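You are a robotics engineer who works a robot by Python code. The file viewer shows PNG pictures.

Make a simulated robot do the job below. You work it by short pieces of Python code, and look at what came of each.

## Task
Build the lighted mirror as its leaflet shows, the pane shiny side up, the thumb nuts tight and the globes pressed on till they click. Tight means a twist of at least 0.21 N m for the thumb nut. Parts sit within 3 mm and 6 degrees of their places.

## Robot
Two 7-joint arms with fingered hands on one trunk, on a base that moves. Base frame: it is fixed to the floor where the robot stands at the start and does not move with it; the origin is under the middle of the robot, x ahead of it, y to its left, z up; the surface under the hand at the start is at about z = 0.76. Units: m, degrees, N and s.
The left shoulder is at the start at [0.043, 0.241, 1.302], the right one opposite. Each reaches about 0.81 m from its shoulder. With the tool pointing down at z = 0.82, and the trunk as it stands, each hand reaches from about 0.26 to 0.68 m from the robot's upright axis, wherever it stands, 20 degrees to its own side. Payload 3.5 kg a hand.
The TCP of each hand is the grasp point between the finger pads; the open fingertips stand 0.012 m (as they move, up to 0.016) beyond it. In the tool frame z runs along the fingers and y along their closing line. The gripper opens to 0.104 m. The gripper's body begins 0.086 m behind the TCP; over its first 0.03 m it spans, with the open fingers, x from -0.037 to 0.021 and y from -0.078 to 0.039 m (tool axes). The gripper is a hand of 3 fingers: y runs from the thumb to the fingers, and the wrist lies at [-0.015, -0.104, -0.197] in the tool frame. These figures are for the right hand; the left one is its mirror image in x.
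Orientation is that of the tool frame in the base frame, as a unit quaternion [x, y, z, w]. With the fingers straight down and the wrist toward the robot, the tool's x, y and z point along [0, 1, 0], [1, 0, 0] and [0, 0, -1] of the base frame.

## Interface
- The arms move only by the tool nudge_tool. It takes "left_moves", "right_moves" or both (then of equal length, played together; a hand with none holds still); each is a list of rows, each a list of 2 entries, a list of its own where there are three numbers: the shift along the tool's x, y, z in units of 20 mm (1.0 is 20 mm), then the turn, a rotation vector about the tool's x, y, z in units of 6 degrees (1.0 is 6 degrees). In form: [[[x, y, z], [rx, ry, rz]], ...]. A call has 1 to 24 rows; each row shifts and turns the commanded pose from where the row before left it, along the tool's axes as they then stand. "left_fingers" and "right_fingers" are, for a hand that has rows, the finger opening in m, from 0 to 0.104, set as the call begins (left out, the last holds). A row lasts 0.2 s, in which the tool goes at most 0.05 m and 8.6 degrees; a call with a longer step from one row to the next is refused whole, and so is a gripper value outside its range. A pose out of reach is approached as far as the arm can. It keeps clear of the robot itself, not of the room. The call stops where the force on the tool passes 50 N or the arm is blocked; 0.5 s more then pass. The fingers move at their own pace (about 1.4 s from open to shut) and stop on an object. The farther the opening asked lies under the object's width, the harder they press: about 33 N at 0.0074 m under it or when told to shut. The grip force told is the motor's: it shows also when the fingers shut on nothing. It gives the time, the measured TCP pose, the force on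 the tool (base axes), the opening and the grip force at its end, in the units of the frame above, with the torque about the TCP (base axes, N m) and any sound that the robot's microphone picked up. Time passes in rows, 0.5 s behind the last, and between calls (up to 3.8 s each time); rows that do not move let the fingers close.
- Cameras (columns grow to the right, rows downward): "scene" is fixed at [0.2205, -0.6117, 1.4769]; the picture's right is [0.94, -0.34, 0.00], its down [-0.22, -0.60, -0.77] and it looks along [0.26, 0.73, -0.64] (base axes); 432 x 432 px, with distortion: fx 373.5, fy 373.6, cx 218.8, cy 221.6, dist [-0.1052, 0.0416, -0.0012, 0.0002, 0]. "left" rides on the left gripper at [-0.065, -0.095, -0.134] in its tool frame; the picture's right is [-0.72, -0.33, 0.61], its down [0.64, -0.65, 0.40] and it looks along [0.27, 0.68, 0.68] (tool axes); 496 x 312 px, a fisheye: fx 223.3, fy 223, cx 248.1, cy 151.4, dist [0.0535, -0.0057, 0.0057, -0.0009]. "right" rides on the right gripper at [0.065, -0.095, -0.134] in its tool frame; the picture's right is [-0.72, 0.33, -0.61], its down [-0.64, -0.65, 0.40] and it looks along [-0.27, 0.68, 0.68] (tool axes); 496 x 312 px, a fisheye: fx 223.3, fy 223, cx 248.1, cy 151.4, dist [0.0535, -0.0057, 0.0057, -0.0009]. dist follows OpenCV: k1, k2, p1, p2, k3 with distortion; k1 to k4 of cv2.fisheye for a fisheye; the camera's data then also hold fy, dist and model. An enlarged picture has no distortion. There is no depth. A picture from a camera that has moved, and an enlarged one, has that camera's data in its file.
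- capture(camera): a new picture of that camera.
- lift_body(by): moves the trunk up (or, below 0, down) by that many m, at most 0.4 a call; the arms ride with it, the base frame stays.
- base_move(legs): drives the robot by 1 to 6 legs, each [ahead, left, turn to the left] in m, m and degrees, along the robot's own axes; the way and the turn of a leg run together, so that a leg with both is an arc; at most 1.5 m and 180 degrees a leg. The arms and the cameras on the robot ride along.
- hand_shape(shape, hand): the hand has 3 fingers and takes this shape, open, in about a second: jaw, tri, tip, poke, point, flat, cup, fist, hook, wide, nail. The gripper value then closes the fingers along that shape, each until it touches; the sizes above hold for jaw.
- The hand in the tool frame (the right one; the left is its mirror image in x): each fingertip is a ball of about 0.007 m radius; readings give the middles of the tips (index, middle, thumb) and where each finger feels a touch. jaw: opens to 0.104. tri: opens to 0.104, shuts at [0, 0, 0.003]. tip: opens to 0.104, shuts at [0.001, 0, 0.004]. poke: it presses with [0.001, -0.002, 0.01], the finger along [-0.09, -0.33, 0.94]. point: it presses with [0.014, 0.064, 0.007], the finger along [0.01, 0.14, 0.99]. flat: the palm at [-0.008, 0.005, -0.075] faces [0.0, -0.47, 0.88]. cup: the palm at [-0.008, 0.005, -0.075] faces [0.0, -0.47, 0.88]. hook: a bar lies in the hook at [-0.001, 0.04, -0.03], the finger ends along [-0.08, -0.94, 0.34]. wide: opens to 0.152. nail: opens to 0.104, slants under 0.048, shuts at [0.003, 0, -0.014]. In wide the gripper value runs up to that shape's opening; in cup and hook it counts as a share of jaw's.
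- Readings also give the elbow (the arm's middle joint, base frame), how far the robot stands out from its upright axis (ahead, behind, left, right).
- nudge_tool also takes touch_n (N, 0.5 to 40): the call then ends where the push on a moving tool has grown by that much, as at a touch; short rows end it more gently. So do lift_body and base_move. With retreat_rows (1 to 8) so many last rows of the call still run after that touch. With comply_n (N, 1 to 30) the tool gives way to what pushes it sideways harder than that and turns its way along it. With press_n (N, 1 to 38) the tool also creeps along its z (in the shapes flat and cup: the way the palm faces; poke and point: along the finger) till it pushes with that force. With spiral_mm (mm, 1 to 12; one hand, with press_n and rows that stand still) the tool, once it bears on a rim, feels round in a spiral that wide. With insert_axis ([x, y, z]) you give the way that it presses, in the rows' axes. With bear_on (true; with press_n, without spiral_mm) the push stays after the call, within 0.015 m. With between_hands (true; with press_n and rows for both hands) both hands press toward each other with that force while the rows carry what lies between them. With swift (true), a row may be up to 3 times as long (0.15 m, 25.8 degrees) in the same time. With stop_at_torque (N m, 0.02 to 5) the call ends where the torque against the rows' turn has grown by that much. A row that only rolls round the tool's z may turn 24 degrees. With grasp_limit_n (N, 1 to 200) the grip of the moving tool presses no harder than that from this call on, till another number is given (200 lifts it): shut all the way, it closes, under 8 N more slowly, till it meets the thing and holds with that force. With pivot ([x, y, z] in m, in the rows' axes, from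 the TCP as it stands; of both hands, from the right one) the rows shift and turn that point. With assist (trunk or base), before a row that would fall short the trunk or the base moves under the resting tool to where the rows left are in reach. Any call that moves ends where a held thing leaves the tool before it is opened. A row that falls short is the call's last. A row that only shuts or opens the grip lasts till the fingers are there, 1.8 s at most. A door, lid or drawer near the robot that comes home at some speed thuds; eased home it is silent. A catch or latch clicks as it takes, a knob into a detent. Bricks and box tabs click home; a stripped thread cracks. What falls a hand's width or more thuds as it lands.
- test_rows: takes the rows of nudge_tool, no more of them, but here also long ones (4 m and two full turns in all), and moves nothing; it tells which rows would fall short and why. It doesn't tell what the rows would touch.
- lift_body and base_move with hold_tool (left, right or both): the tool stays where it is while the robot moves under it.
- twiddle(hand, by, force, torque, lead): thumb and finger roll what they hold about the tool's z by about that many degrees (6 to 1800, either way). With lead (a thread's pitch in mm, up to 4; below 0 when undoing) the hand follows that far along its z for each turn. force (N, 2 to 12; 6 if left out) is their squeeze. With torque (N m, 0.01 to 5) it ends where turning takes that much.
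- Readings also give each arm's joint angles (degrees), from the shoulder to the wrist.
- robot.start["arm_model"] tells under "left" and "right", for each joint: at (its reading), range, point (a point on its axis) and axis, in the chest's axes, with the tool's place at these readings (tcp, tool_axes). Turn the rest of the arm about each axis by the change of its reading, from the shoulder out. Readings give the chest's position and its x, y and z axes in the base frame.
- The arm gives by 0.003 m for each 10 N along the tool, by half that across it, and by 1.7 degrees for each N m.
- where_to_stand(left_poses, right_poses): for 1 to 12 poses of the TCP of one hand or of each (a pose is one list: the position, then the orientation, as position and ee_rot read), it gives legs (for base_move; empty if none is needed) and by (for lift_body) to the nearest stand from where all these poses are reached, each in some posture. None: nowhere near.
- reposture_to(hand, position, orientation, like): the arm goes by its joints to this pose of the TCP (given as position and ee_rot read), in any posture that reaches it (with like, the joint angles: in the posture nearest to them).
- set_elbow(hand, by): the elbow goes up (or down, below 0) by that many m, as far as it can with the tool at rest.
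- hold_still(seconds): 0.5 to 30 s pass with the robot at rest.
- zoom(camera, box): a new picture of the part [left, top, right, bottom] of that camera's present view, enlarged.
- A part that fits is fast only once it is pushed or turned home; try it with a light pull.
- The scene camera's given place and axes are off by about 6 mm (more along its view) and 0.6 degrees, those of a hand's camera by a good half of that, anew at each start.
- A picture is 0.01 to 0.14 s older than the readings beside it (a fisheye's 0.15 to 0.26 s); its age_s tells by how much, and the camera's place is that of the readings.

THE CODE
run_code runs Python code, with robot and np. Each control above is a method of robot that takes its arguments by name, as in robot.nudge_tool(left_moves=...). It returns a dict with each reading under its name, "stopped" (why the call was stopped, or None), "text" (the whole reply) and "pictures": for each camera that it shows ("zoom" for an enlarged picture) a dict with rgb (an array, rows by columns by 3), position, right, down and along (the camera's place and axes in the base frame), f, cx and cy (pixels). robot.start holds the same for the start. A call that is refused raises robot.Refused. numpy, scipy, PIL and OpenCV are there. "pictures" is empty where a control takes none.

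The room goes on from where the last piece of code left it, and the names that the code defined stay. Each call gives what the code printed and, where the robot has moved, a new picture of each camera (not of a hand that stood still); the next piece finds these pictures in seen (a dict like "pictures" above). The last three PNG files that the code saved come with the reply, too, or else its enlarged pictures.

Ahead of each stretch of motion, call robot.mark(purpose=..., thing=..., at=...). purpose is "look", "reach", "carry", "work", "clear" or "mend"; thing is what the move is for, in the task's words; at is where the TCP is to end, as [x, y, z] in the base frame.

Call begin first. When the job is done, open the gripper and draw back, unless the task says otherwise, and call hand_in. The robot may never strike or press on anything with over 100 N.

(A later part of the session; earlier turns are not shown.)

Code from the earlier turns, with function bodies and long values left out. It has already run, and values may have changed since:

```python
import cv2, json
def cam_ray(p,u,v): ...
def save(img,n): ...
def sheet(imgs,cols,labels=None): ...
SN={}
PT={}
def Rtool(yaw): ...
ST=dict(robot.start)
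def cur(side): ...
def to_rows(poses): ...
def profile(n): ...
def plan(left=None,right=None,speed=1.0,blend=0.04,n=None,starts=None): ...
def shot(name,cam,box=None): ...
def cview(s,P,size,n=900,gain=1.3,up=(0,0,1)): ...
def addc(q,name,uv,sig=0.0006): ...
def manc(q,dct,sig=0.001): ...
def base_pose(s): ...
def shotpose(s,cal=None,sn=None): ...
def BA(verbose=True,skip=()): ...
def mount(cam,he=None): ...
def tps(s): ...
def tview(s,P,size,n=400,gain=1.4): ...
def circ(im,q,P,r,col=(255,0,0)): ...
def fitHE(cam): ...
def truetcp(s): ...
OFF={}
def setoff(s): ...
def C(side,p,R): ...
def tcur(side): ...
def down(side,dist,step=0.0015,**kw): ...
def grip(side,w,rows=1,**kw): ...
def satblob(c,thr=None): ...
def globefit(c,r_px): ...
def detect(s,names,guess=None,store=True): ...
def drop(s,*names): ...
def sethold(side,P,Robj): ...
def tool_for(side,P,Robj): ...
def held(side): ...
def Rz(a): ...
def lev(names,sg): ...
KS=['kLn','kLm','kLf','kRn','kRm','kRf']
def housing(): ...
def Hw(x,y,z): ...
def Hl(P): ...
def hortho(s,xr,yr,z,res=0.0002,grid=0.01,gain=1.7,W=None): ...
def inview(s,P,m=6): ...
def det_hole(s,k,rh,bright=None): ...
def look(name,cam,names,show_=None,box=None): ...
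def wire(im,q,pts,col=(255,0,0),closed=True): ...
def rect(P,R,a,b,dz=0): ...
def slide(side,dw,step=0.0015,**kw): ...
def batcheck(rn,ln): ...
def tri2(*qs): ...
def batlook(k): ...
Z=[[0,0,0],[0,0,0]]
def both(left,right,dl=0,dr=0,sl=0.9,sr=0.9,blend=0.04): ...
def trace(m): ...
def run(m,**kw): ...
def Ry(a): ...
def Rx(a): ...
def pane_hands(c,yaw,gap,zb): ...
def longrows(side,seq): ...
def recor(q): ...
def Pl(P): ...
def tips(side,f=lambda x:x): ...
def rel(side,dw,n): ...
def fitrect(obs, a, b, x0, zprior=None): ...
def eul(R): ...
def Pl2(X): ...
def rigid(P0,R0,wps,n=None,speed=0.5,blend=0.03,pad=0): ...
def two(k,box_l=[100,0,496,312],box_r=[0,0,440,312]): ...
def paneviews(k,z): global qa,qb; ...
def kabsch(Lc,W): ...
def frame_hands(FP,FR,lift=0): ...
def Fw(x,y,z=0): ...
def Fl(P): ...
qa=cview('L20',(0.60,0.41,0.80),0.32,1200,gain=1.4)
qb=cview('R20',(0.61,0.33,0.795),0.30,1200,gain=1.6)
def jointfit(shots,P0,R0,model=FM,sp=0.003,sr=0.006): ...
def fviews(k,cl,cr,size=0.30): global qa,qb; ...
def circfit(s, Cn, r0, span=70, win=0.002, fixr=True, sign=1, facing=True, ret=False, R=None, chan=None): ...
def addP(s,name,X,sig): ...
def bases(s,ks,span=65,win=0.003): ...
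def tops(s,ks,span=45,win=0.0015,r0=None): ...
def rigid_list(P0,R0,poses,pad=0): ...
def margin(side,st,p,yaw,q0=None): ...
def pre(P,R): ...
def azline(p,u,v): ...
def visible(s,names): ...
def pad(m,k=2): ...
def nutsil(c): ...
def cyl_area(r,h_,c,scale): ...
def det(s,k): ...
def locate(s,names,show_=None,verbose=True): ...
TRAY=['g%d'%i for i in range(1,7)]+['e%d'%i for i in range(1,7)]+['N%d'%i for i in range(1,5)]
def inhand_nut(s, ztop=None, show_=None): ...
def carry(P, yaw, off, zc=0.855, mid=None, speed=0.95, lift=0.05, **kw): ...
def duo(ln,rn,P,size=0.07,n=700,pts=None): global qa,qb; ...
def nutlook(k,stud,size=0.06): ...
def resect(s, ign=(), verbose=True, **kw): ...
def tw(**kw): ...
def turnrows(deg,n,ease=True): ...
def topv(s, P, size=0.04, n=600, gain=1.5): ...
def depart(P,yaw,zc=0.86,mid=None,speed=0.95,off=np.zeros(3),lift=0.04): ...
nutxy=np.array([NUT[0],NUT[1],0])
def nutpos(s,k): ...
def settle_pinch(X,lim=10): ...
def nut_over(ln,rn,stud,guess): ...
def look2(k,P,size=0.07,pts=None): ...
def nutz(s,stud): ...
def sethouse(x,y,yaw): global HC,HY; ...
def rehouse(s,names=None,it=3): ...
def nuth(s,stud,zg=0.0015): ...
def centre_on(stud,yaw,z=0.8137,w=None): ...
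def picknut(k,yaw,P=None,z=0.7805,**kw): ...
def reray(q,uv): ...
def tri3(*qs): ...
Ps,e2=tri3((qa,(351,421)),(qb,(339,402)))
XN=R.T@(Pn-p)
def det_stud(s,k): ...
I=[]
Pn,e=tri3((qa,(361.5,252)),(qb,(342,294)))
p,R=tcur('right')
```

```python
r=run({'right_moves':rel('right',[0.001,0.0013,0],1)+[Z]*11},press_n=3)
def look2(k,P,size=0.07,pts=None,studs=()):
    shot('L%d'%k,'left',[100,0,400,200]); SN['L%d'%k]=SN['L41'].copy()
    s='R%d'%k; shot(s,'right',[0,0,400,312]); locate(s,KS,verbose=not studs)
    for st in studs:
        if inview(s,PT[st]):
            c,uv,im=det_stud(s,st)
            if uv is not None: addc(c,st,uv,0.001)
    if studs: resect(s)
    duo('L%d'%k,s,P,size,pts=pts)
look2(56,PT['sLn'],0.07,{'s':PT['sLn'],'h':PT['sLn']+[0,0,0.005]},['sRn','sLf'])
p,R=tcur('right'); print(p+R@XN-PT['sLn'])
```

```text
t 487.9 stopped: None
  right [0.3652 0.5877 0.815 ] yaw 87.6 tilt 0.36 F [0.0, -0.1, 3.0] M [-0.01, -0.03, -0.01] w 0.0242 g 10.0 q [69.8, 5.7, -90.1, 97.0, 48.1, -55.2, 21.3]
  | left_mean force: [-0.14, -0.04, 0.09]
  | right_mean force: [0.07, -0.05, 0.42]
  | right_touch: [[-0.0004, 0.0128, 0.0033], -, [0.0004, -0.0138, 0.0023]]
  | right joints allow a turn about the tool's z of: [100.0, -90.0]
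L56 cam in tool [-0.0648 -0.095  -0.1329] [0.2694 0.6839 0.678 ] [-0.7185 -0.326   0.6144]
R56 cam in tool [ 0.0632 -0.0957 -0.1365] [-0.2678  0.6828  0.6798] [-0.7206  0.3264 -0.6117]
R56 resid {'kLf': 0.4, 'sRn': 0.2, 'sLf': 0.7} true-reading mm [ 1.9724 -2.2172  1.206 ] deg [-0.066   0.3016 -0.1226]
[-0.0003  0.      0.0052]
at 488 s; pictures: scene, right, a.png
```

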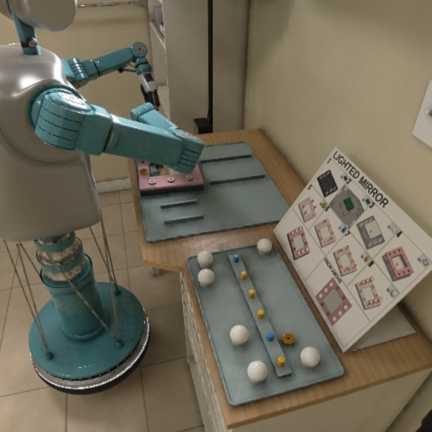

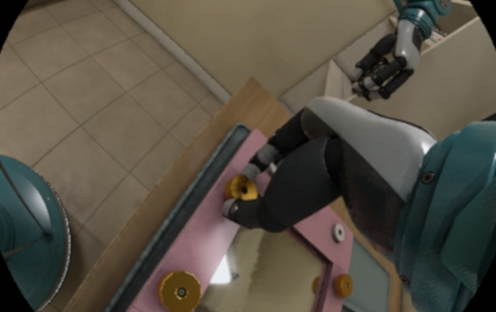

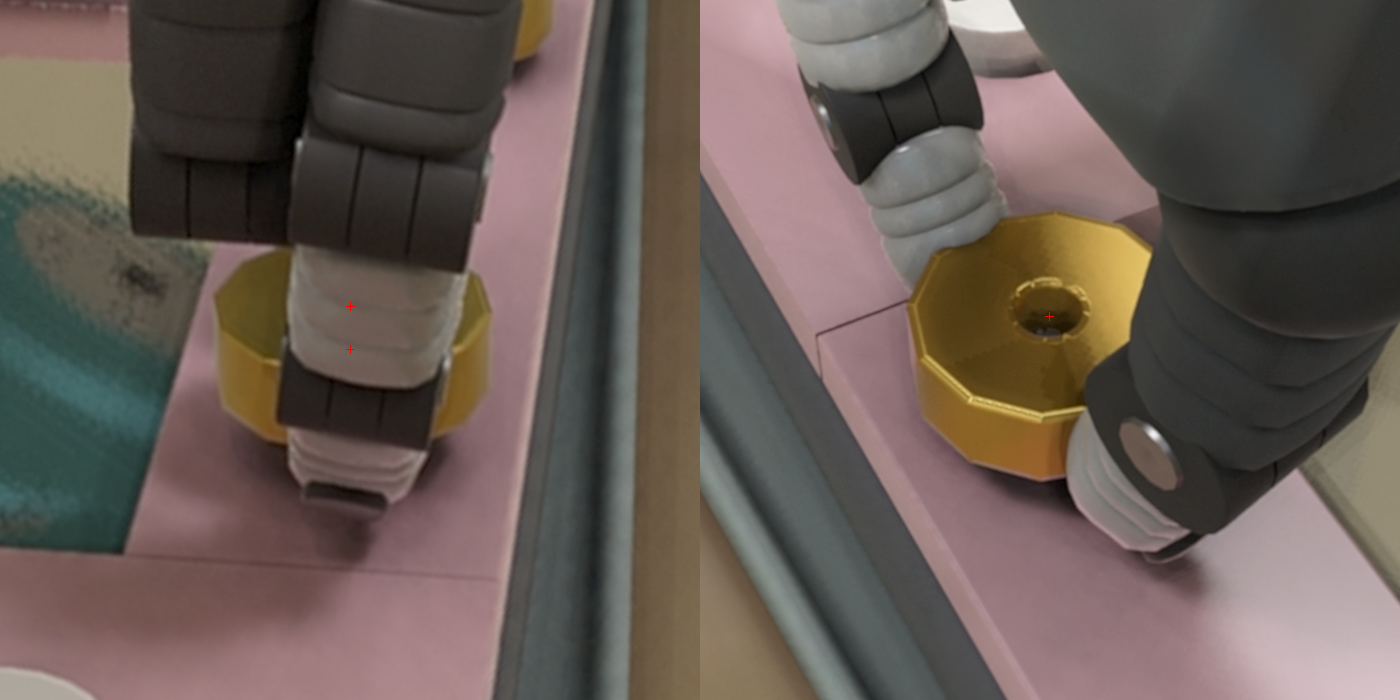

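```python
robot.mark(purpose='work',thing='thumb nut',at=[0.365,0.588,0.812])
r=tw(by=1000,force=8,lead=0.55)
print(r.get('fingers rolled'),r.get('strokes'),r['stopped'])
look2(57,PT['sLn'],0.07,{'s':PT['sLn'],'h':PT['sLn']+[0,0,0.0015]},['sRn','sLf'])
save(cview('R57',PT['sLn']+[0,0,0.0014],0.02,400,gain=1.5)['rgb'],'b.png')
```

```text
t 537.5 stopped: None
  right [0.365  0.5884 0.8123] yaw 87.6 tilt 0.26 F [0.1, -0.8, -0.3] M [0.02, -0.02, 0.01] w 0.0306 g 0.0 q [69.6, 5.7, -90.2, 96.8, 47.9, -55.1, 21.3]
  | fingers rolled: 1000.0
  | strokes: 25
  tips [[0.0073, 0.0199, 0.004], [-0.009, -0.0024, -0.0511], [-0.0074, -0.0223, 0.0034]]
1000.0 25 None
L57 cam in tool [-0.0649 -0.0951 -0.1329] [0.2695 0.684  0.6779] [-0.7184 -0.3259  0.6145]
R57 cam in tool [ 0.0631 -0.0964 -0.1363] [-0.2664  0.6836  0.6795] [-0.721   0.3265 -0.6112]
R57 resid {'kLf': 0.3, 'sRn': 0.1, 'sLf': 0.6} true-reading mm [ 1.7619 -3.1236  1.0993] deg [-0.022   0.3371 -0.1561]
at 538 s; pictures: scene, right, a.png, b.png
```

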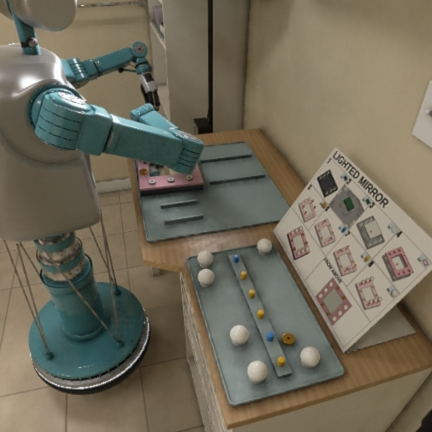

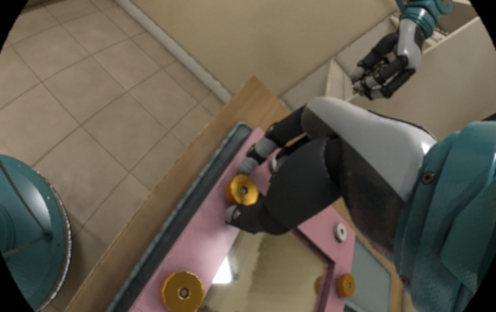

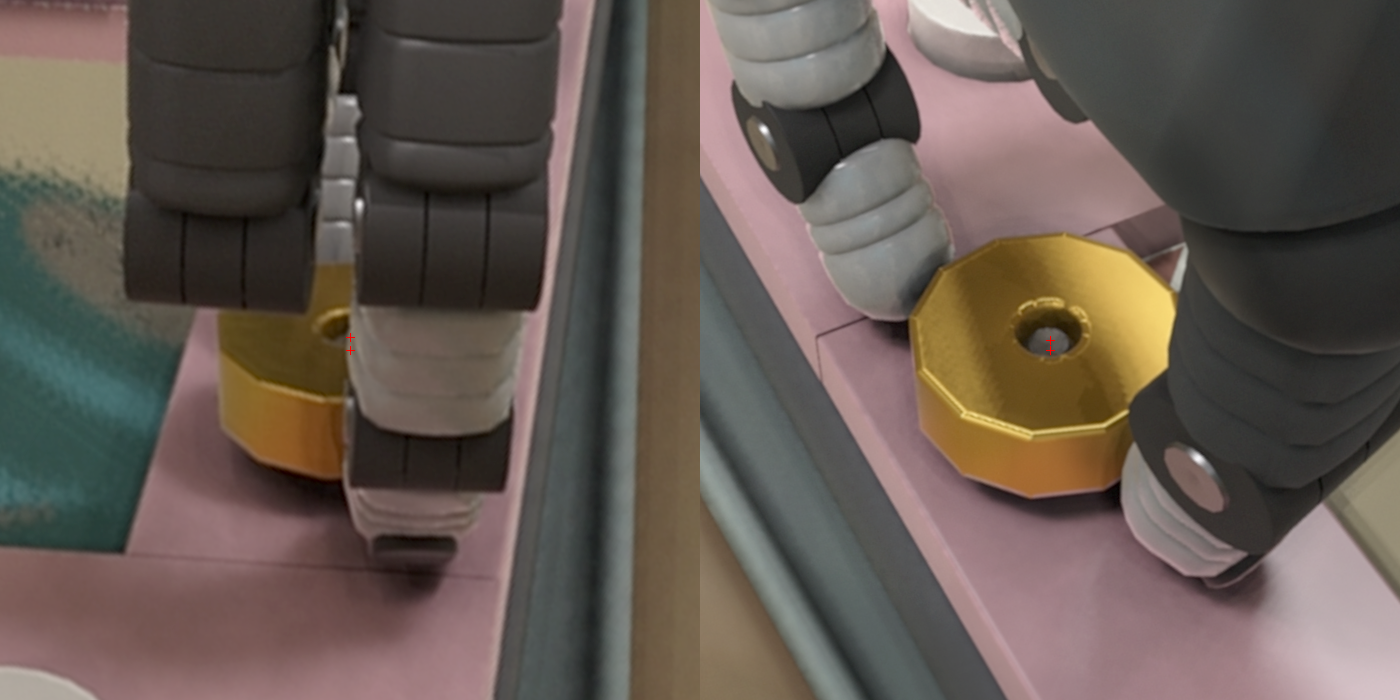

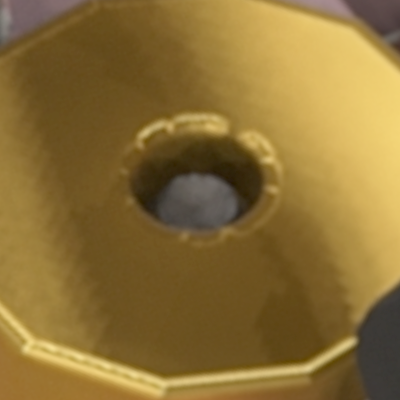

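```python
r=tw(by=280,force=8,torque=0.08)
print(r.get('fingers rolled'),r.get('strokes'),r['stopped'])
look2(58,PT['sLn'],0.07,{'s':PT['sLn'],'h':PT['sLn']+[0,0,0.0015]},['sRn','sLf'])
save(sheet([cview('R58',PT['sLn']+[0,0,0.0014],0.02,400,gain=1.5)['rgb'],cview('R57',PT['sLn']+[0,0,0.0014],0.02,400,gain=1.5)['rgb'],cview('R49',PT['sLf']+[0,0,0.0014],0.02,400,gain=1.5)['rgb']],3),'a.png')
```

```text
t 554.5 stopped: None
  right [0.3651 0.5884 0.812 ] yaw 87.6 tilt 0.26 F [0.4, 0.3, -0.6] M [0.0, 0.01, -0.01] w 0.0287 g 0.0 q [69.5, 5.7, -90.3, 96.7, 47.9, -55.0, 21.3]
  | left_mean force: [0.04, 0.14, 0.0]
  | right_mean force: [0.4, -0.62, 0.15]
  | fingers rolled: 279.0
  | strokes: 7
  tips [[0.0058, 0.0212, 0.0037], [-0.0077, -0.0029, -0.0509], [-0.0059, -0.0227, 0.0034]]
279.0 7 None
L58 cam in tool [-0.0648 -0.095  -0.1329] [0.2695 0.684  0.6779] [-0.7184 -0.3259  0.6145]
R58 cam in tool [ 0.0631 -0.0964 -0.1364] [-0.2666  0.6835  0.6795] [-0.7209  0.3265 -0.6113]
R58 resid {'kLf': 0.3, 'sRn': 0.1, 'sLf': 0.6} true-reading mm [ 1.6772 -3.1247  1.1444] deg [-0.0395  0.3333 -0.1538]
at 554 s; pictures: scene, a.png
```

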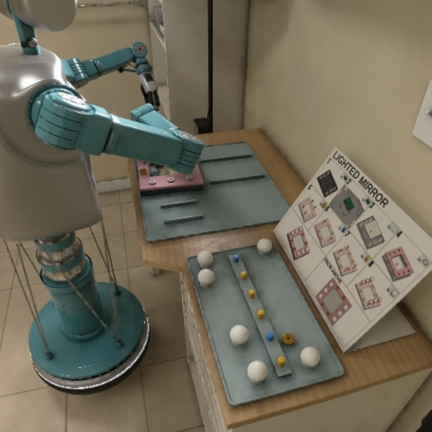

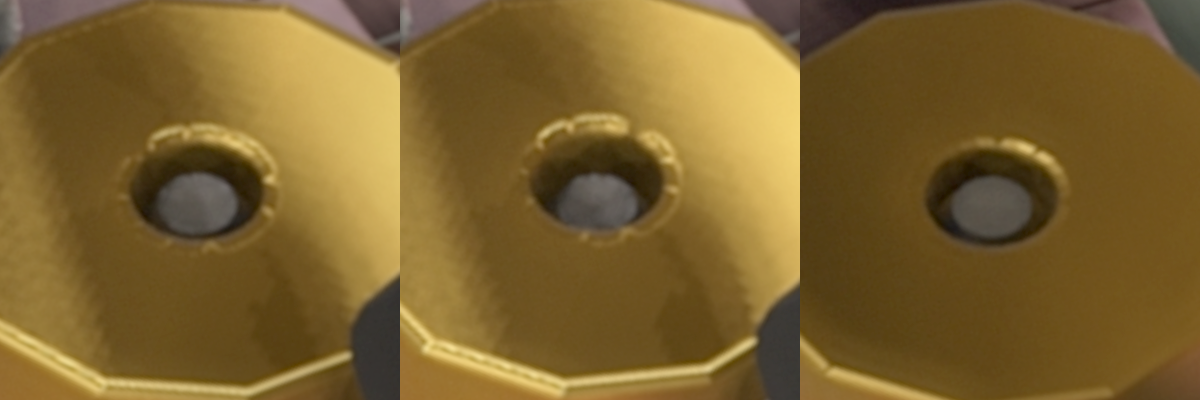

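```python
def longrows(w):
    p0,R0=cur('right'); poses=[(p0,R0)]+w
    return to_rows(poses)
for yaw in [48,52,56,60,-105,-112]:
    R=Rtool(yaw); pT=PT['n2']-R@nutxy; pT[2]=0.778
    p0,R0=cur('right'); ym=(yaw+88)/2
    w=[(np.array([p0[0],p0[1],0.865]),R0),(np.array([0.45,0.2,0.87]),Rtool(ym)),(pT+[0,0,0.07],R),(pT+[0,0,0.035],R),(pT,R)]
    print(yaw,robot.test_rows(right_moves=longrows(w))['text'][:420].replace('\n',' | '))
```

```text
48 right hand would fall short: row 5 (row 5: joint 5 at its end (1 is at the shoulder); short by 0.023 m and 0.0 degrees; the last pose is in reach with the trunk moved by -0.05 m; with assist the robot looks for a place from which the rows are in reach) | right fingertips at the last pose, as now bent (base frame): [[0.539, -0.218, 0.776], [0.533, -0.245, 0.832], [0.519, -0.258, 0.778]]
52 right hand would fall short: row 4, 5 (row 4: joint 5 at its end (1 is at the shoulder); short by 0.013 m and 0.0 degrees; the last pose is in reach with the trunk moved by -0.05 m; with assist the robot looks for a place from which the rows are in reach) | right fingertips at the last pose, as now bent (base frame): [[0.538, -0.218, 0.776], [0.534, -0.245, 0.832], [0.521, -0.259, 0.778]]
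56 right hand would fall short: row 4, 5 (row 4: the arm is stretched; short by 0.037 m and 0.0 degrees; the last pose is in reach with the trunk moved by -0.1 m; with assist the robot looks for a place from which the rows are in reach) | right fingertips at the last pose, as now bent (base frame): [[0.536, -0.217, 0.776], [0.535, -0.245, 0.831], [0.522, -0.26, 0.778]]
60 right hand would fall short: row 3, 4, 5 (row 3: the arm is stretched; short by 0.009 m and 0.0 degrees; the last pose is in reach with the trunk moved by -0.1 m; with assist the robot looks for a place from which the rows are in reach) | right fingertips at the last pose, as now bent (base frame): [[0.535, -0.217, 0.776], [0.535, -0.245, 0.832], [0.524, -0.26, 0.778]]
-105 right hand would fall short: row 2, 3 (row 2: joint 4 at its end (1 is at the shoulder); short by 0.13 m and 31.0 degrees; another posture of the arm reaches the last pose; with assist the robot looks for a place from which the rows are in reach) | right fingertips at the last pose, as now bent (base frame): [[0.533, -0.256, 0.777], [0.525, -0.229, 0.832], [0.532, -0.211, 0.777]]
-112 right hand would fall short: row 2, 3 (row 2: joint 4 at its end (1 is at the shoulder); short by 0.128 m and 32.0 degrees; another posture of the arm reaches the last pose; with assist the robot looks for a place from which the rows are in reach) | right fingertips at the last pose, as now bent (base frame): [[0.53, -0.256, 0.777], [0.526, -0.228, 0.832], [0.535, -0.211, 0.777]]
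at 554 s; pictures: scene
```

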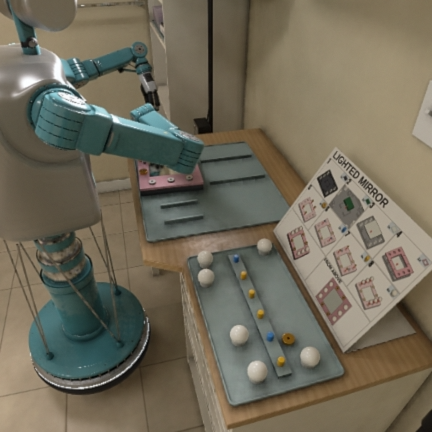

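```python
OFF['right']=(np.array([0.0006,-0.0003,0.001]),np.eye(3))
p0,R0=cur('right'); pT=PT['n2']*[1,1,0]+[0,0,0.853]
best=None
for yend in (-55,-45,-35):
    pc,Rc=C('right',pT,Rtool(yend))
    w=[((p0[0],p0[1],0.865),R0),((0.47,0.22,0.872),Rtool(38)),(pc,Rc)]
    m=plan(right=w,speed=0.99,blend=0.035); n=len(m['right_moves'])
    t=robot.test_rows(**m)['text'][:200] if n<=24 else 'long'
    print(yend,n,t)
    if best is None and n<=24 and t.startswith('every'): best=m
```

```text
-55 23 every row is in reach
right fingertips at the last pose, as now bent (base frame): [[0.548, -0.249, 0.85], [0.523, -0.238, 0.905], [0.513, -0.221, 0.851]]
-45 22 every row is in reach
right fingertips at the last pose, as now bent (base frame): [[0.55, -0.246, 0.851], [0.523, -0.239, 0.906], [0.511, -0.224, 0.852]]
-35 21 every row is in reach
right fingertips at the last pose, as now bent (base frame): [[0.551, -0.243, 0.85], [0.523, -0.24, 0.905], [0.509, -0.228, 0.851]]
at 554 s; pictures: scene
```

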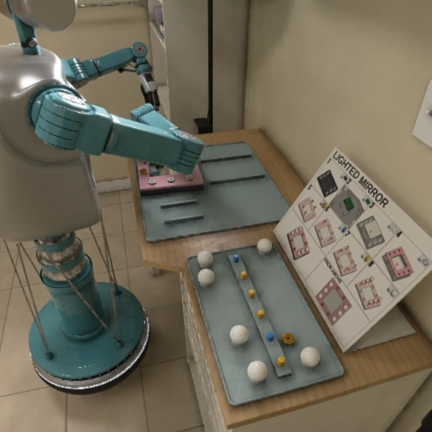

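```python
print({k:np.round(PT[k],3) for k in PT if k[0]=='l'})
robot.mark(purpose='clear',thing='thumb nut',at=list(map(float,cur('right')[0])))
grip('right',0.039,1)
robot.mark(purpose='reach',thing='thumb nut',at=[0.528,-0.235,0.778])
r=run(pad(best,1))
shot('R59','right'); locate('R59',TRAY,'b.png')
print(tcur('right')[0]-PT['n2'], nutpos('R59','n2')-PT['n2'])
save(topv('R59',PT['n2']*[1,1,0]+[0,0,0.7777],0.16,800),'a.png')
```

```text
{'l1': array([ 0.676, -0.183,  0.829]), 'l2': array([ 0.673, -0.212,  0.829]), 'l3': array([ 0.647, -0.18 ,  0.78 ]), 'l4': array([ 0.645, -0.209,  0.78 ]), 'l5': array([0.693, 0.007, 0.833]), 'l6': array([ 0.687, -0.02 ,  0.827]), 'l7': array([0.676, 0.028, 0.799]), 'l8': array([0.669, 0.001, 0.792])}
t 555.2 stopped: None
  right [0.3652 0.5884 0.812 ] yaw 87.6 tilt 0.26 F [-0.1, 0.0, 0.2] M [0.02, -0.02, 0.0] w 0.0366 g 0.1 q [69.6, 5.7, -90.3, 96.7, 47.9, -55.0, 21.3]
  | left_mean force: [-0.26, 0.25, 0.3]
  | right_mean force: [0.28, -0.01, -0.07]
  | right joints allow a turn about the tool's z of: [100.0, -90.0]
  tips [[0.0, 0.0268, 0.0039], [-0.0094, -0.0024, -0.0468], [0.0001, -0.0263, 0.0035]]
t 560.2 stopped: None
  right [ 0.5317 -0.2365  0.8534] yaw -54.8 tilt 0.11 F [0.4, 0.3, -0.8] M [-0.02, 0.01, -0.01] w 0.0367 g 0.2 q [55.9, 101.7, -79.1, 94.2, 51.7, -47.4, 88.4]
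  | right joints allow a turn about the tool's z of: [100.0, -30.0]
R59 cam in tool [ 0.065  -0.0936 -0.1359] [-0.2678  0.6848  0.6777] [-0.7193  0.3258 -0.6135]
R59 resid {'g5': 0.5, 'g6': 0.3, 'e3': 0.8, 'e4': 0.7, 'e5': 0.6, 'N2': 0.4} true-reading mm [2.2276 5.046  0.1958] deg [0.0163 0.029  0.1782]
[0.0055 0.0039 0.0749] [-0.0001  0.     -0.0004]
at 560 s; pictures: scene, right, b.png, a.png
```

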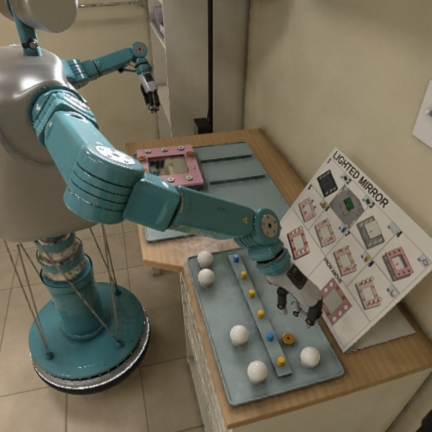

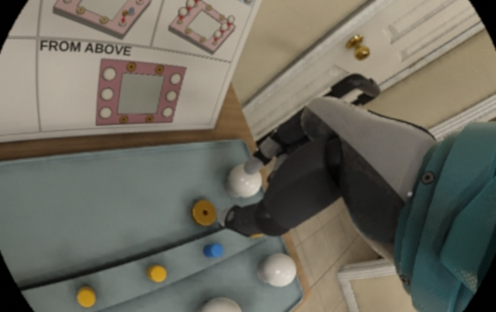

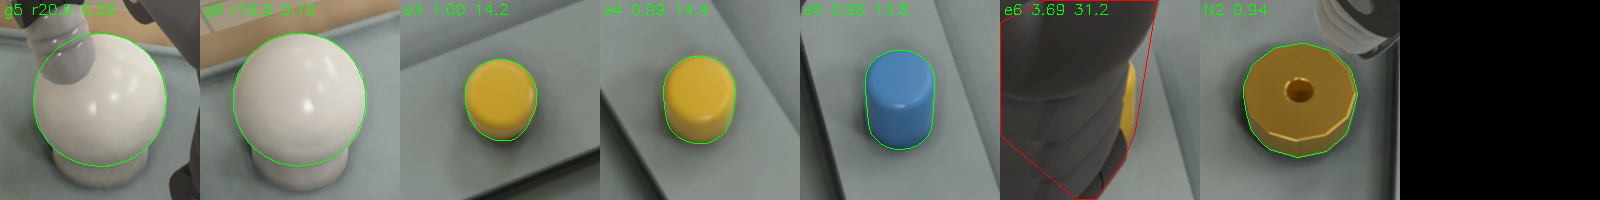

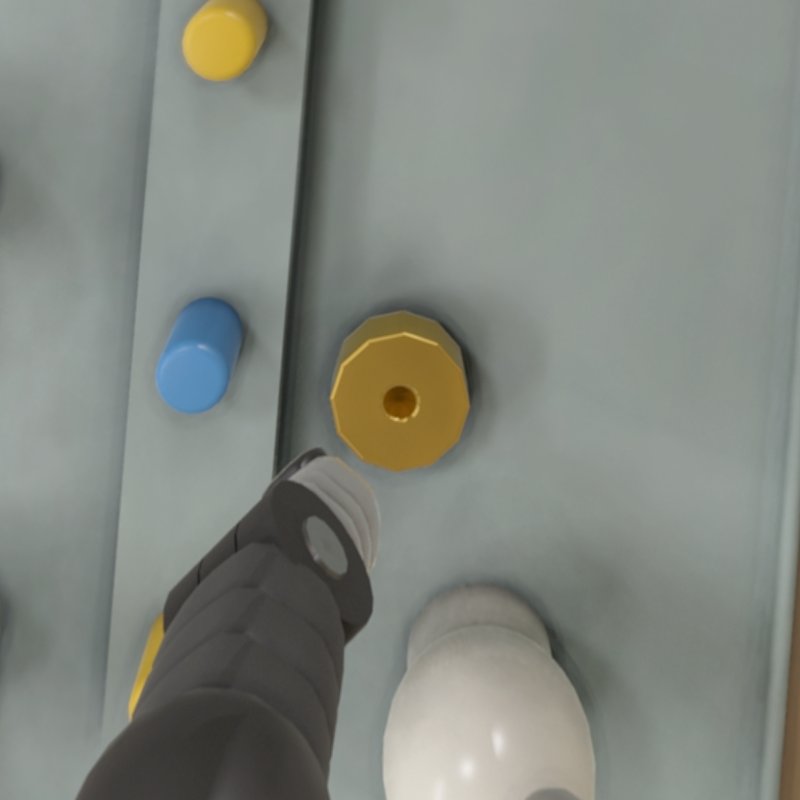

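```python
OFF['right']=(np.array([0.0045,0.0043,0.0005]),np.eye(3))
R=Rtool(-108); pT=PT['n2']-R@np.array([0,0.0015,0]); pT[2]=0.7825
pc,Rc=C('right',pT,R)
m=pad(plan(right=[((pc[0],pc[1],0.828),Rc),(pc,Rc)],speed=0.9,blend=0.008),0)
# slower last part
m1=plan(right=[((pc[0],pc[1],0.829),Rc)],speed=0.95); 
rows=m1['right_moves'][:]+[[[0,0,float((0.829-pc[2])*k/0.02)],[0,0,0]] for k in np.diff(profile(5))]+[Z]
print(len(rows),robot.test_rows(right_moves=rows)['text'][:300])
r=run({'right_moves':rows})
shot('R60','right',[0,0,400,312]); locate('R60',TRAY)
X,im=inhand_nut('R60'); print(X); save(tview('R60',(0,0,0.004),0.1,600)['rgb'],'a.png')
```

```text
15 every row is in reach
right fingertips at the last pose, as now bent (base frame): [[0.515, -0.263, 0.779], [0.516, -0.232, 0.83], [0.532, -0.212, 0.78]]
t 563.6 stopped: None
  right [ 0.5228 -0.2383  0.7827] yaw -107.8 tilt 0.34 F [-1.0, -0.3, 0.5] M [0.0, -0.01, 0.03] w 0.0367 g 0.0 q [58.5, 79.7, -80.6, 71.7, 58.1, -77.5, 125.8]
  | right joints allow a turn about the tool's z of: [40.0, -80.0]
R60 cam in tool [ 0.0658 -0.0944 -0.1374] [-0.2671  0.6833  0.6795] [-0.7183  0.3289 -0.6131]
R60 resid {'g4': 0.2, 'g5': 0.3, 'e4': 0.4, 'N2': 0.7} true-reading mm [4.1068 1.9657 1.193 ] deg [ 0.2355 -0.115   0.0754]
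[ 0.0012 -0.0021  0.0053]
at 564 s; pictures: scene, right, a.png
```

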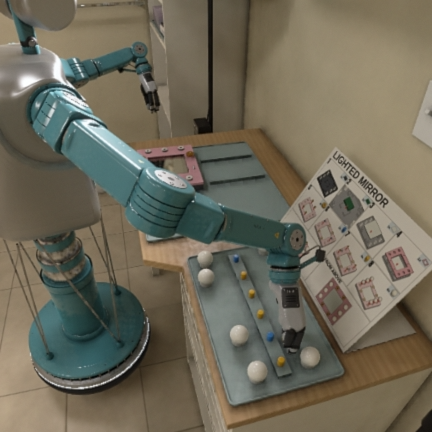

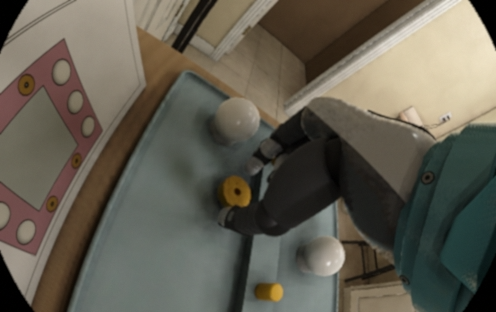

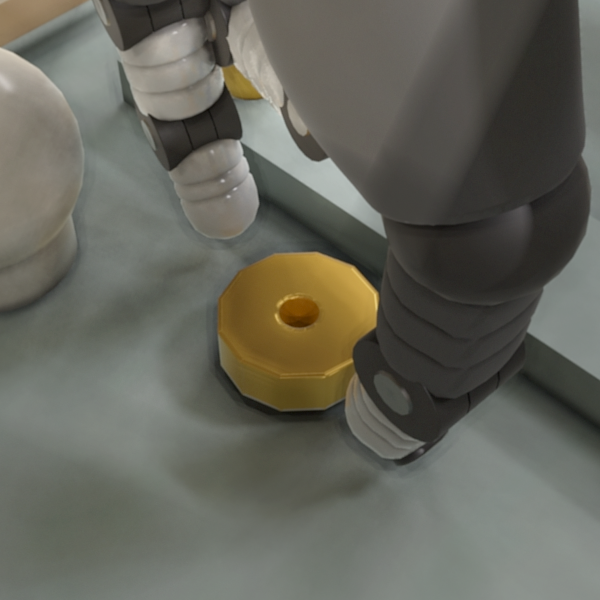

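```python
d=[float((X[0]+0.0002)/0.02),float((X[1]-0.0012)/0.02),float((X[2]-0.0025)/0.02)]
r=run({'right_moves':[[d,[0,0,0]],Z]},press_n=2)
r=run({'right_moves':[Z]*4},right_fingers=0.0,grasp_limit_n=10,press_n=2); print(ST['right_fingertips'])
shot('R61','right',[0,0,400,312]); locate('R61',TRAY)
X,im=inhand_nut('R61'); print(X,tcur('right')[0]); save(tview('R61',(0,0,0.004),0.07,600)['rgb'],'a.png')
```

```text
t 564.4 stopped: None
  right [ 0.5257 -0.2354  0.7777] yaw -107.8 tilt 0.36 F [0.1, 0.1, 0.8] M [0.0, -0.03, 0.0] w 0.0367 g 0.1 q [58.3, 78.7, -80.7, 71.0, 57.9, -77.4, 126.1]
  | right_touch: [-, -, [0.0031, -0.0311, 0.0117]]
  | right joints allow a turn about the tool's z of: [40.0, -80.0]
t 567.1 stopped: None
  right [ 0.5255 -0.2354  0.7774] yaw -107.7 tilt 0.26 F [-0.5, -0.4, 0.3] M [0.03, -0.04, 0.0] w 0.023 g 8.6 q [58.2, 78.8, -80.6, 71.0, 58.0, -77.3, 126.0]
  | left_mean force: [0.08, 0.06, -0.09]
  | right_mean force: [0.1, 0.05, 2.81]
  | right_touch: [[0.0021, 0.0144, 0.0033], -, [0.0017, -0.0136, 0.0046]]
  | right joints allow a turn about the tool's z of: [40.0, -80.0]
[[0.0005, 0.0184, 0.0041], [-0.0087, -0.0018, -0.0587], [0.0, -0.0177, 0.0023]]
R61 cam in tool [ 0.0665 -0.0942 -0.1368] [-0.2682  0.6847  0.6777] [-0.7204  0.3246 -0.6129]
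R61 resid {'g4': 0.2, 'g5': 0.2, 'e4': 0.1} true-reading mm [3.7817 1.4047 1.6689] deg [ 0.1876 -0.0653 -0.0752]
[0.0013 0.0018 0.0005] [ 0.5293 -0.234   0.7791]
at 567 s; pictures: scene, right, a.png
```

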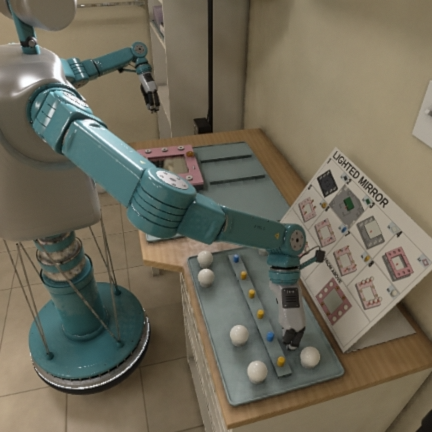

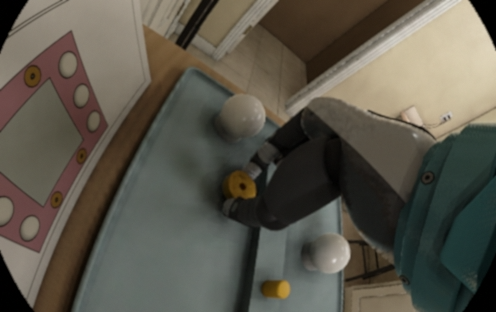

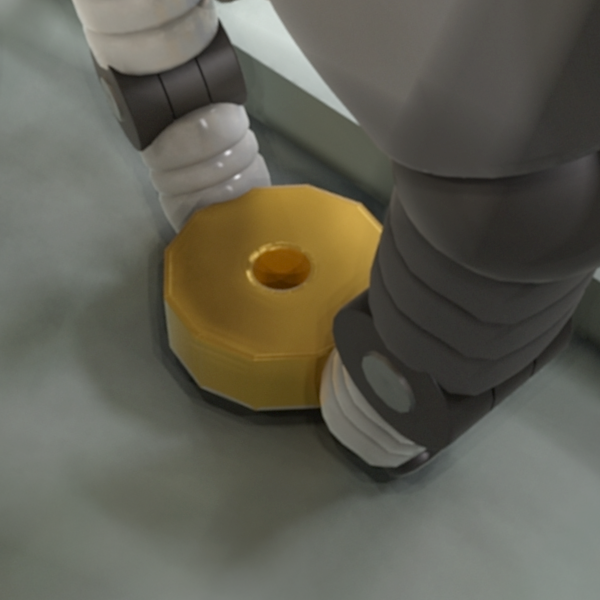

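```python
TRAY.remove('N2'); XN=np.array([0.0013,0.0015,0.0005])
OFF['right']=(np.array([0.001,0.0,0.001]),np.eye(3))
p0,R0=cur('right')
for yend in (40,35,30,25):
    R=Rtool(yend); pT=PT['sRf']+[0,0,0.028]-R@XN; pc,Rc=C('right',pT,R)
    w=[((p0[0],p0[1],0.845),R0),((0.53,-0.1,0.866),Rtool(-62)),((0.51,0.2,0.868),Rtool(-3)),((pc[0],pc[1],0.866),Rc),(pc,Rc)]
    m=plan(right=w,speed=0.99,blend=0.035); n=len(m['right_moves'])
    t=robot.test_rows(**m)['text'][:300] if n<=24 else 'long'
    print(yend,n,t)
    if n<=24 and t.startswith('every'): break
```

```text
40 23 every row is in reach
right fingertips at the last pose, as now bent (base frame): [[0.546, 0.483, 0.834], [0.536, 0.463, 0.896], [0.517, 0.459, 0.835]]
at 567 s; pictures: scene
```

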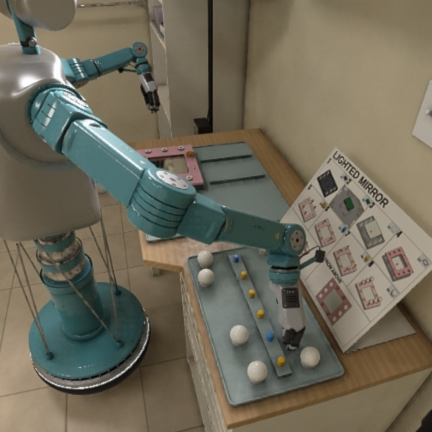

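```python
robot.mark(purpose='carry',thing='thumb nut',at=list(map(float,PT['sRf']+[0,0,0.004])))
r=run(pad(m,1))
look2(62,PT['sRf']+[0,0,0.01],0.08,{'s':PT['sRf'],'h':PT['sRf']+[0,0,0.028]},['sRn','sLf'])
p,R=tcur('right'); print(p+R@XN-PT['sRf'])
```

```text
t 572.4 stopped: None
  right [0.5313 0.4707 0.8356] yaw 39.7 tilt 0.46 F [0.1, 0.5, 0.4] M [0.0, 0.02, -0.02] w 0.0203 g 4.0 q [72.6, 23.7, -84.6, 101.8, 35.2, -67.4, 57.7]
  | right_touch: [[0.0022, 0.0137, 0.0041], -, [0.0031, -0.0127, 0.0025]]
  | right joints allow a turn about the tool's z of: [130.0, -120.0]
L62 cam in tool [-0.0648 -0.0949 -0.133 ] [0.2694 0.6841 0.6778] [-0.7185 -0.3259  0.6145]
R62 cam in tool [ 0.0639 -0.0934 -0.1364] [-0.2715  0.6828  0.6783] [-0.7187  0.325  -0.6148]
R62 resid {'kLn': 0.2, 'kLm': 0.1, 'kLf': 0.7, 'kRm': 0.8, 'kRf': 0.8, 'sLf': 1.0} true-reading mm [ 1.2004 -0.4798  0.4879] deg [-0.1122  0.1113 -0.0591]
[ 0.0029 -0.001   0.0249]
at 572 s; pictures: scene, right, a.png
```

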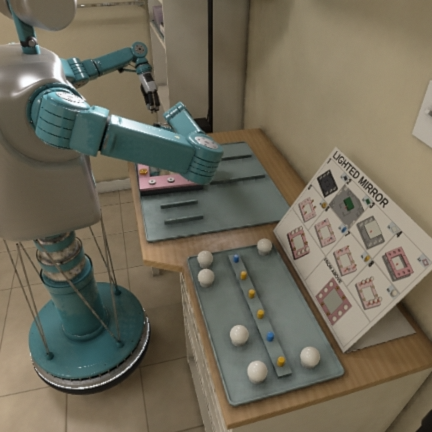

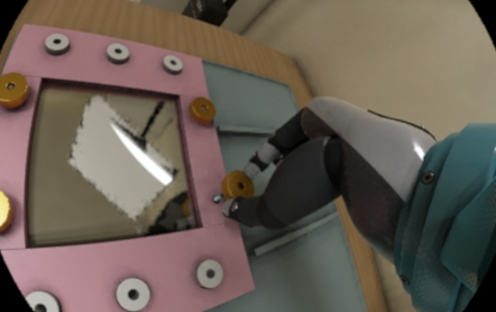

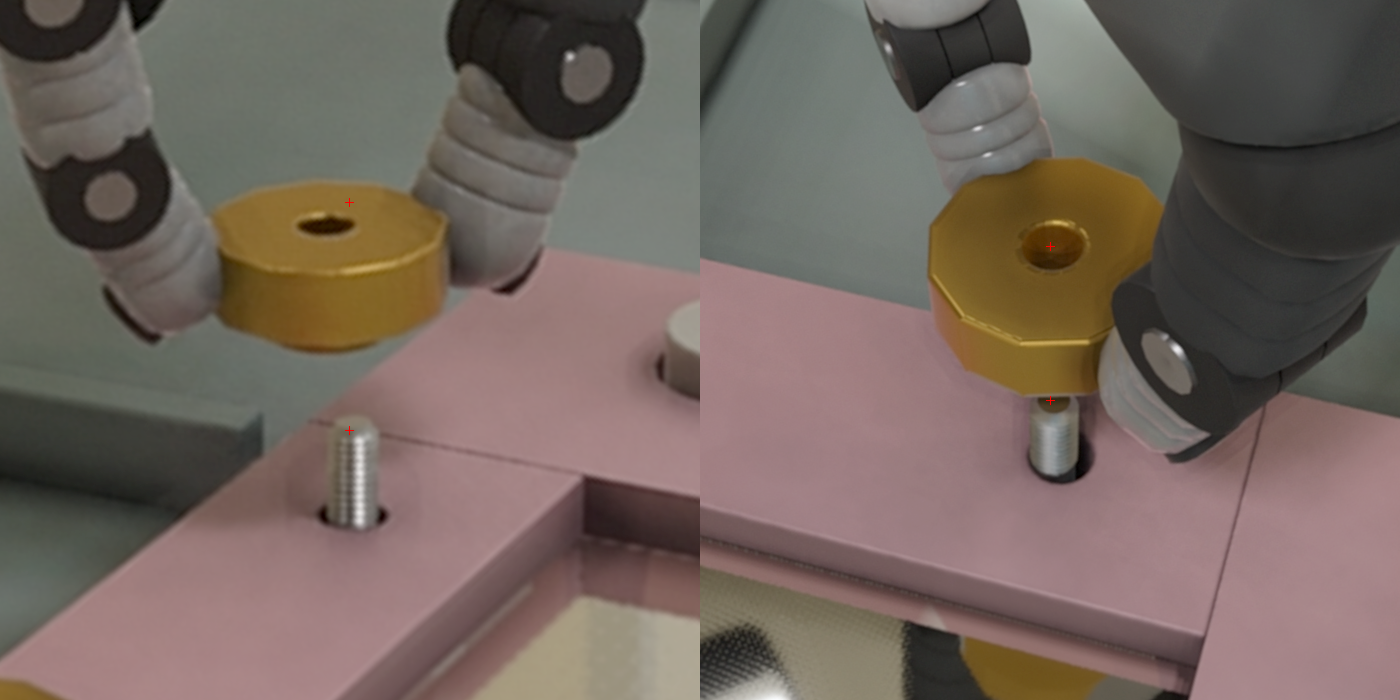

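```python
Pn,e=tri3((qa,(327,224)),(qb,(353,245))); Ps,e2=tri3((qa,(353,423)),(qb,(354,401)))
print(Pn-PT['sRf'],e,Ps-PT['sRf'],e2,Pn-Ps)
p,R=tcur('right'); XN=R.T@(Pn-p); print(XN)
d=Ps+[0,0,0.016]-Pn
r=run({'right_moves':rel('right',d,4)+[Z]})
look2(63,PT['sRf']+[0,0,0.006],0.07,{'s':Ps,'h':Ps+[0,0,0.016]},['sRn','sLf'])
p,R=tcur('right'); print(p+R@XN-Ps)
```

```text
[0.0027 0.     0.025 ] 4.515900445947084e-05 [-0.0003 -0.0006  0.0006] 0.00010118806173983389 [0.003  0.0006 0.0244]
[0.0023 0.002  0.0003]
t 573.6 stopped: None
  right [0.5287 0.4692 0.8287] yaw 39.7 tilt 0.46 F [0.0, 0.9, 0.0] M [0.0, -0.01, 0.01] w 0.0203 g 4.3 q [71.7, 23.7, -85.0, 101.9, 34.0, -67.1, 58.2]
  | right_touch: [[0.0024, 0.0135, 0.0042], -, [0.0026, -0.0125, 0.0039]]
  | right joints allow a turn about the tool's z of: [130.0, -120.0]
L63 cam in tool [-0.0648 -0.095  -0.133 ] [0.2694 0.684  0.6779] [-0.7185 -0.326   0.6144]
R63 cam in tool [ 0.0651 -0.0943 -0.1343] [-0.2709  0.6834  0.6779] [-0.7195  0.324  -0.6142]
R63 resid {'kLn': 0.3, 'kLm': 0.2, 'kLf': 0.6, 'kRm': 0.9, 'kRf': 1.1, 'sLf': 0.9} true-reading mm [0.4997 0.4924 0.5163] deg [-0.0313  0.0842 -0.0875]
[-0.0003  0.0001  0.0176]
at 574 s; pictures: scene, right, a.png
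```

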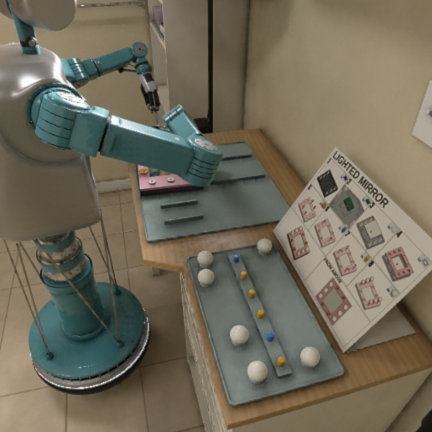

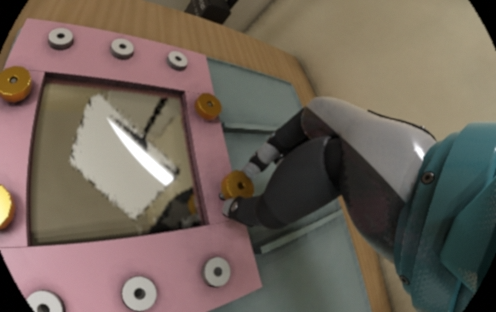

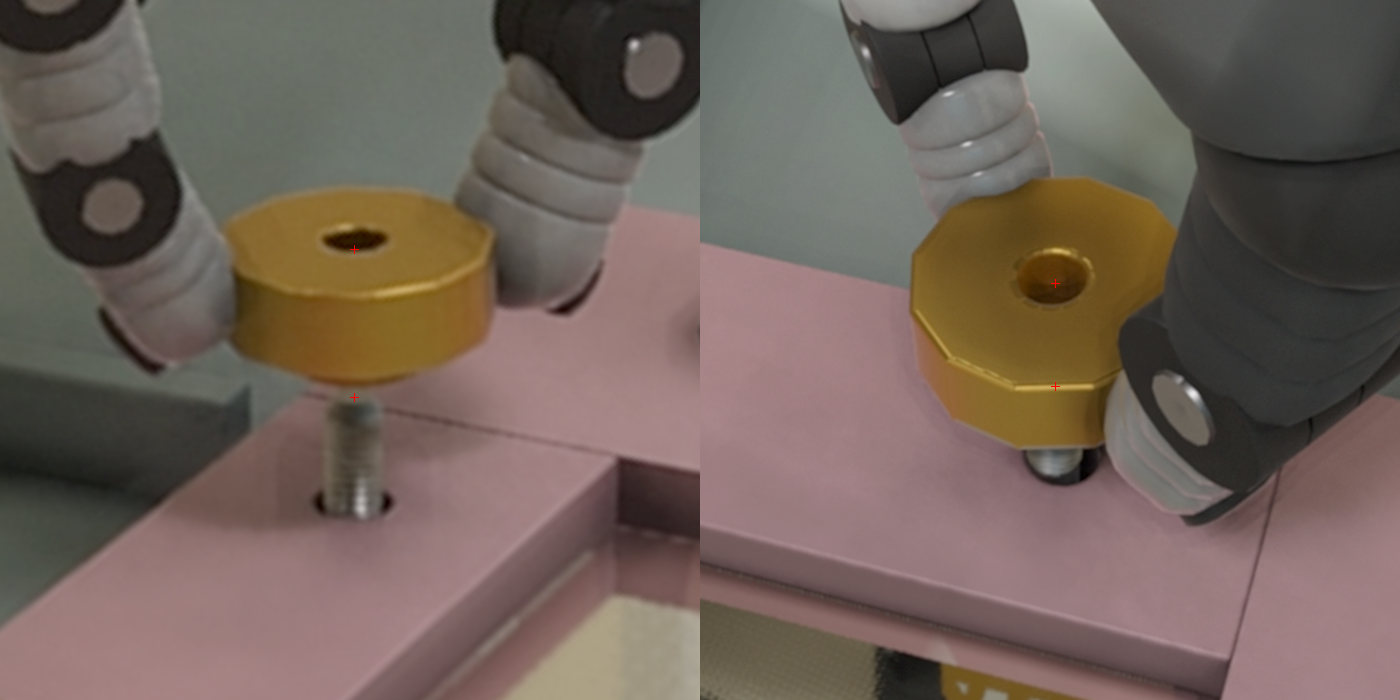

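```python
r=run({'right_moves':[Z]*14},press_n=2.5)
look2(64,PT['sRf'],0.07,{'s':Ps,'h':Ps+[0,0,0.005]},['sRn','sLf'])
p,R=tcur('right'); print(p+R@XN-Ps, R.T@(Ps+[0,0,0.005]-p))
```

```text
t 576.9 stopped: None
  right [0.5291 0.4705 0.8152] yaw 39.4 tilt 0.23 F [2.0, -1.4, 2.0] M [-0.01, -0.06, -0.03] w 0.0214 g 9.1 q [70.3, 23.4, -85.4, 100.5, 32.5, -65.7, 58.3]
  | left_mean force: [0.18, 0.16, 0.05]
  | right_mean force: [0.51, -0.36, 0.11]
  | right_touch: [[0.0019, 0.0139, 0.0041], -, [0.0017, -0.0132, 0.0026]]
  | right joints allow a turn about the tool's z of: [130.0, -120.0]
L64 cam in tool [-0.0648 -0.0949 -0.133 ] [0.2693 0.6839 0.678 ] [-0.7185 -0.3261  0.6143]
R64 cam in tool [ 0.0629 -0.0944 -0.1372] [-0.2671  0.6851  0.6778] [-0.7192  0.3264 -0.6133]
R64 resid {'kLn': 0.2, 'kLm': 0.2, 'kLf': 0.6, 'kRm': 0.8, 'kRf': 0.9, 'sLf': 1.0} true-reading mm [ 0.6182 -1.1033  1.0063] deg [0.0935 0.2183 0.097 ]
[ 0.0002 -0.0002  0.0045] [ 0.0026  0.0019 -0.0001]
at 577 s; pictures: scene, right, a.png
```

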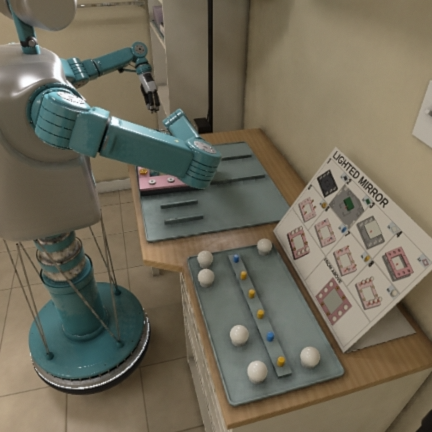

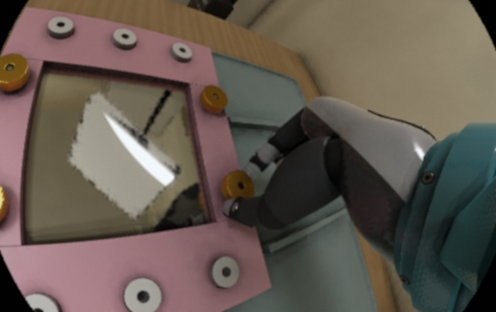

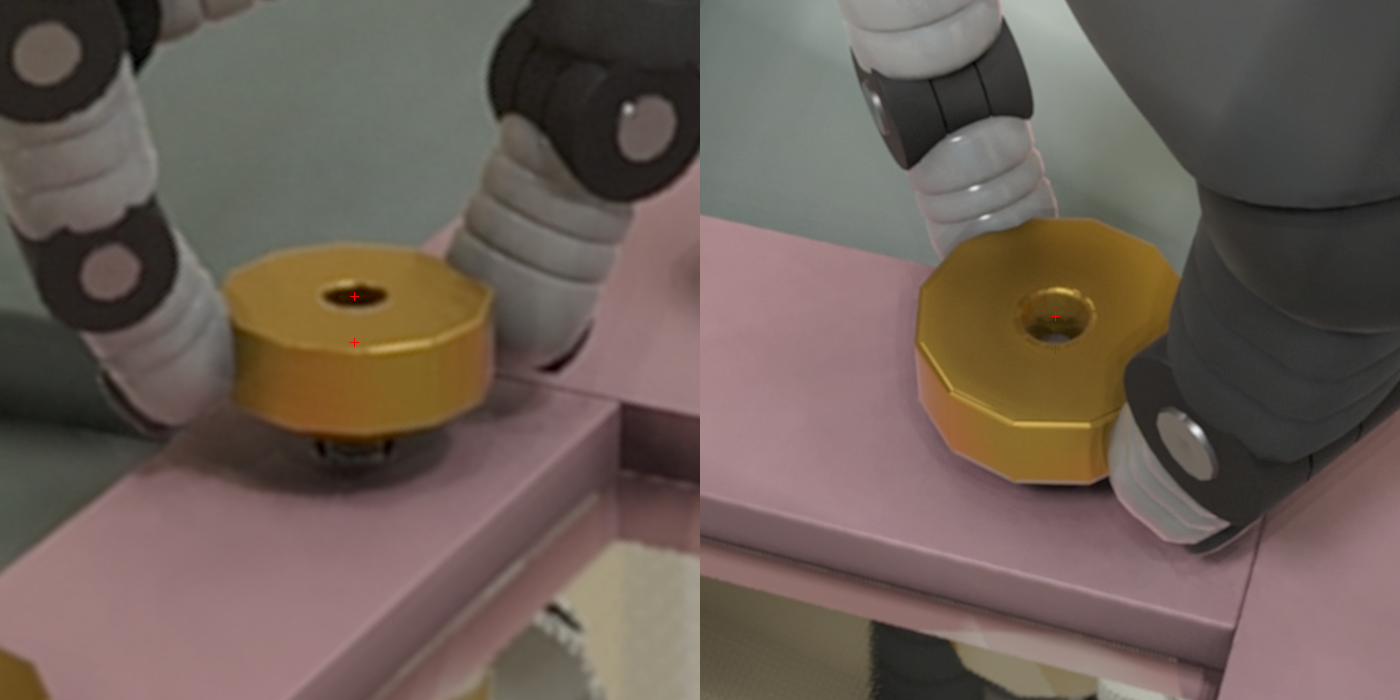

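```python
robot.mark(purpose='work',thing='thumb nut',at=[0.528,0.472,0.812])
r=run({'right_moves':[Z,Z,[[0.12,0,-0.01],[0,0,0]]]},right_fingers=0.033)
r=tw(by=1000,force=8,lead=0.55)
print(r.get('fingers rolled'),r.get('strokes'),r['stopped'])
look2(65,PT['sRf'],0.07,{'s':Ps,'h':Ps+[0,0,0.0015]},['sRn','sLf'])
save(sheet([cview('R65',PT['sRf']+[0,0,0.0014],0.02,400,gain=1.5)['rgb'],cview('R57',PT['sLn']+[0,0,0.0014],0.02,400,gain=1.5)['rgb'],cview('R46',PT['sLf']+[0.0,0.0075,0.0014],0.02,400,gain=1.5)['rgb']],3),'b.png')
```

```text
t 578.7 stopped: None
  right [0.5271 0.4716 0.815 ] yaw 39.6 tilt 0.23 F [0.6, -0.5, -0.7] M [-0.02, 0.02, -0.01] w 0.0334 g 0.1 q [70.2, 23.1, -85.5, 100.4, 32.4, -65.8, 58.4]
  | right joints allow a turn about the tool's z of: [130.0, -120.0]
t 628.7 stopped: None
  right [0.5268 0.4715 0.8136] yaw 39.6 tilt 0.36 F [0.3, 0.0, -0.4] M [0.0, -0.01, 0.03] w 0.0307 g 0.0 q [70.1, 23.1, -85.5, 100.3, 32.3, -65.7, 58.4]
  | left_mean force: [-0.1, -0.17, 0.06]
  | right_mean force: [0.69, -0.22, 0.01]
  | fingers rolled: 1000.0
  | strokes: 24
  tips [[0.0047, 0.0219, 0.0042], [-0.0091, -0.0028, -0.0483], [-0.0052, -0.0225, 0.0027]]
1000.0 24 None
L65 cam in tool [-0.0649 -0.0951 -0.1329] [0.2694 0.684  0.6779] [-0.7185 -0.326   0.6144]
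R65 cam in tool [ 0.0644 -0.0942 -0.1362] [-0.269   0.6843  0.6777] [-0.7188  0.3257 -0.6142]
R65 resid {'kLn': 0.3, 'kLm': 0.2, 'kLf': 0.8, 'kRm': 0.9, 'kRf': 1.0, 'sLf': 1.1} true-reading mm [ 1.2157 -0.4419  0.7354] deg [0.0776 0.1574 0.0103]
at 629 s; pictures: scene, right, a.png, b.png
```

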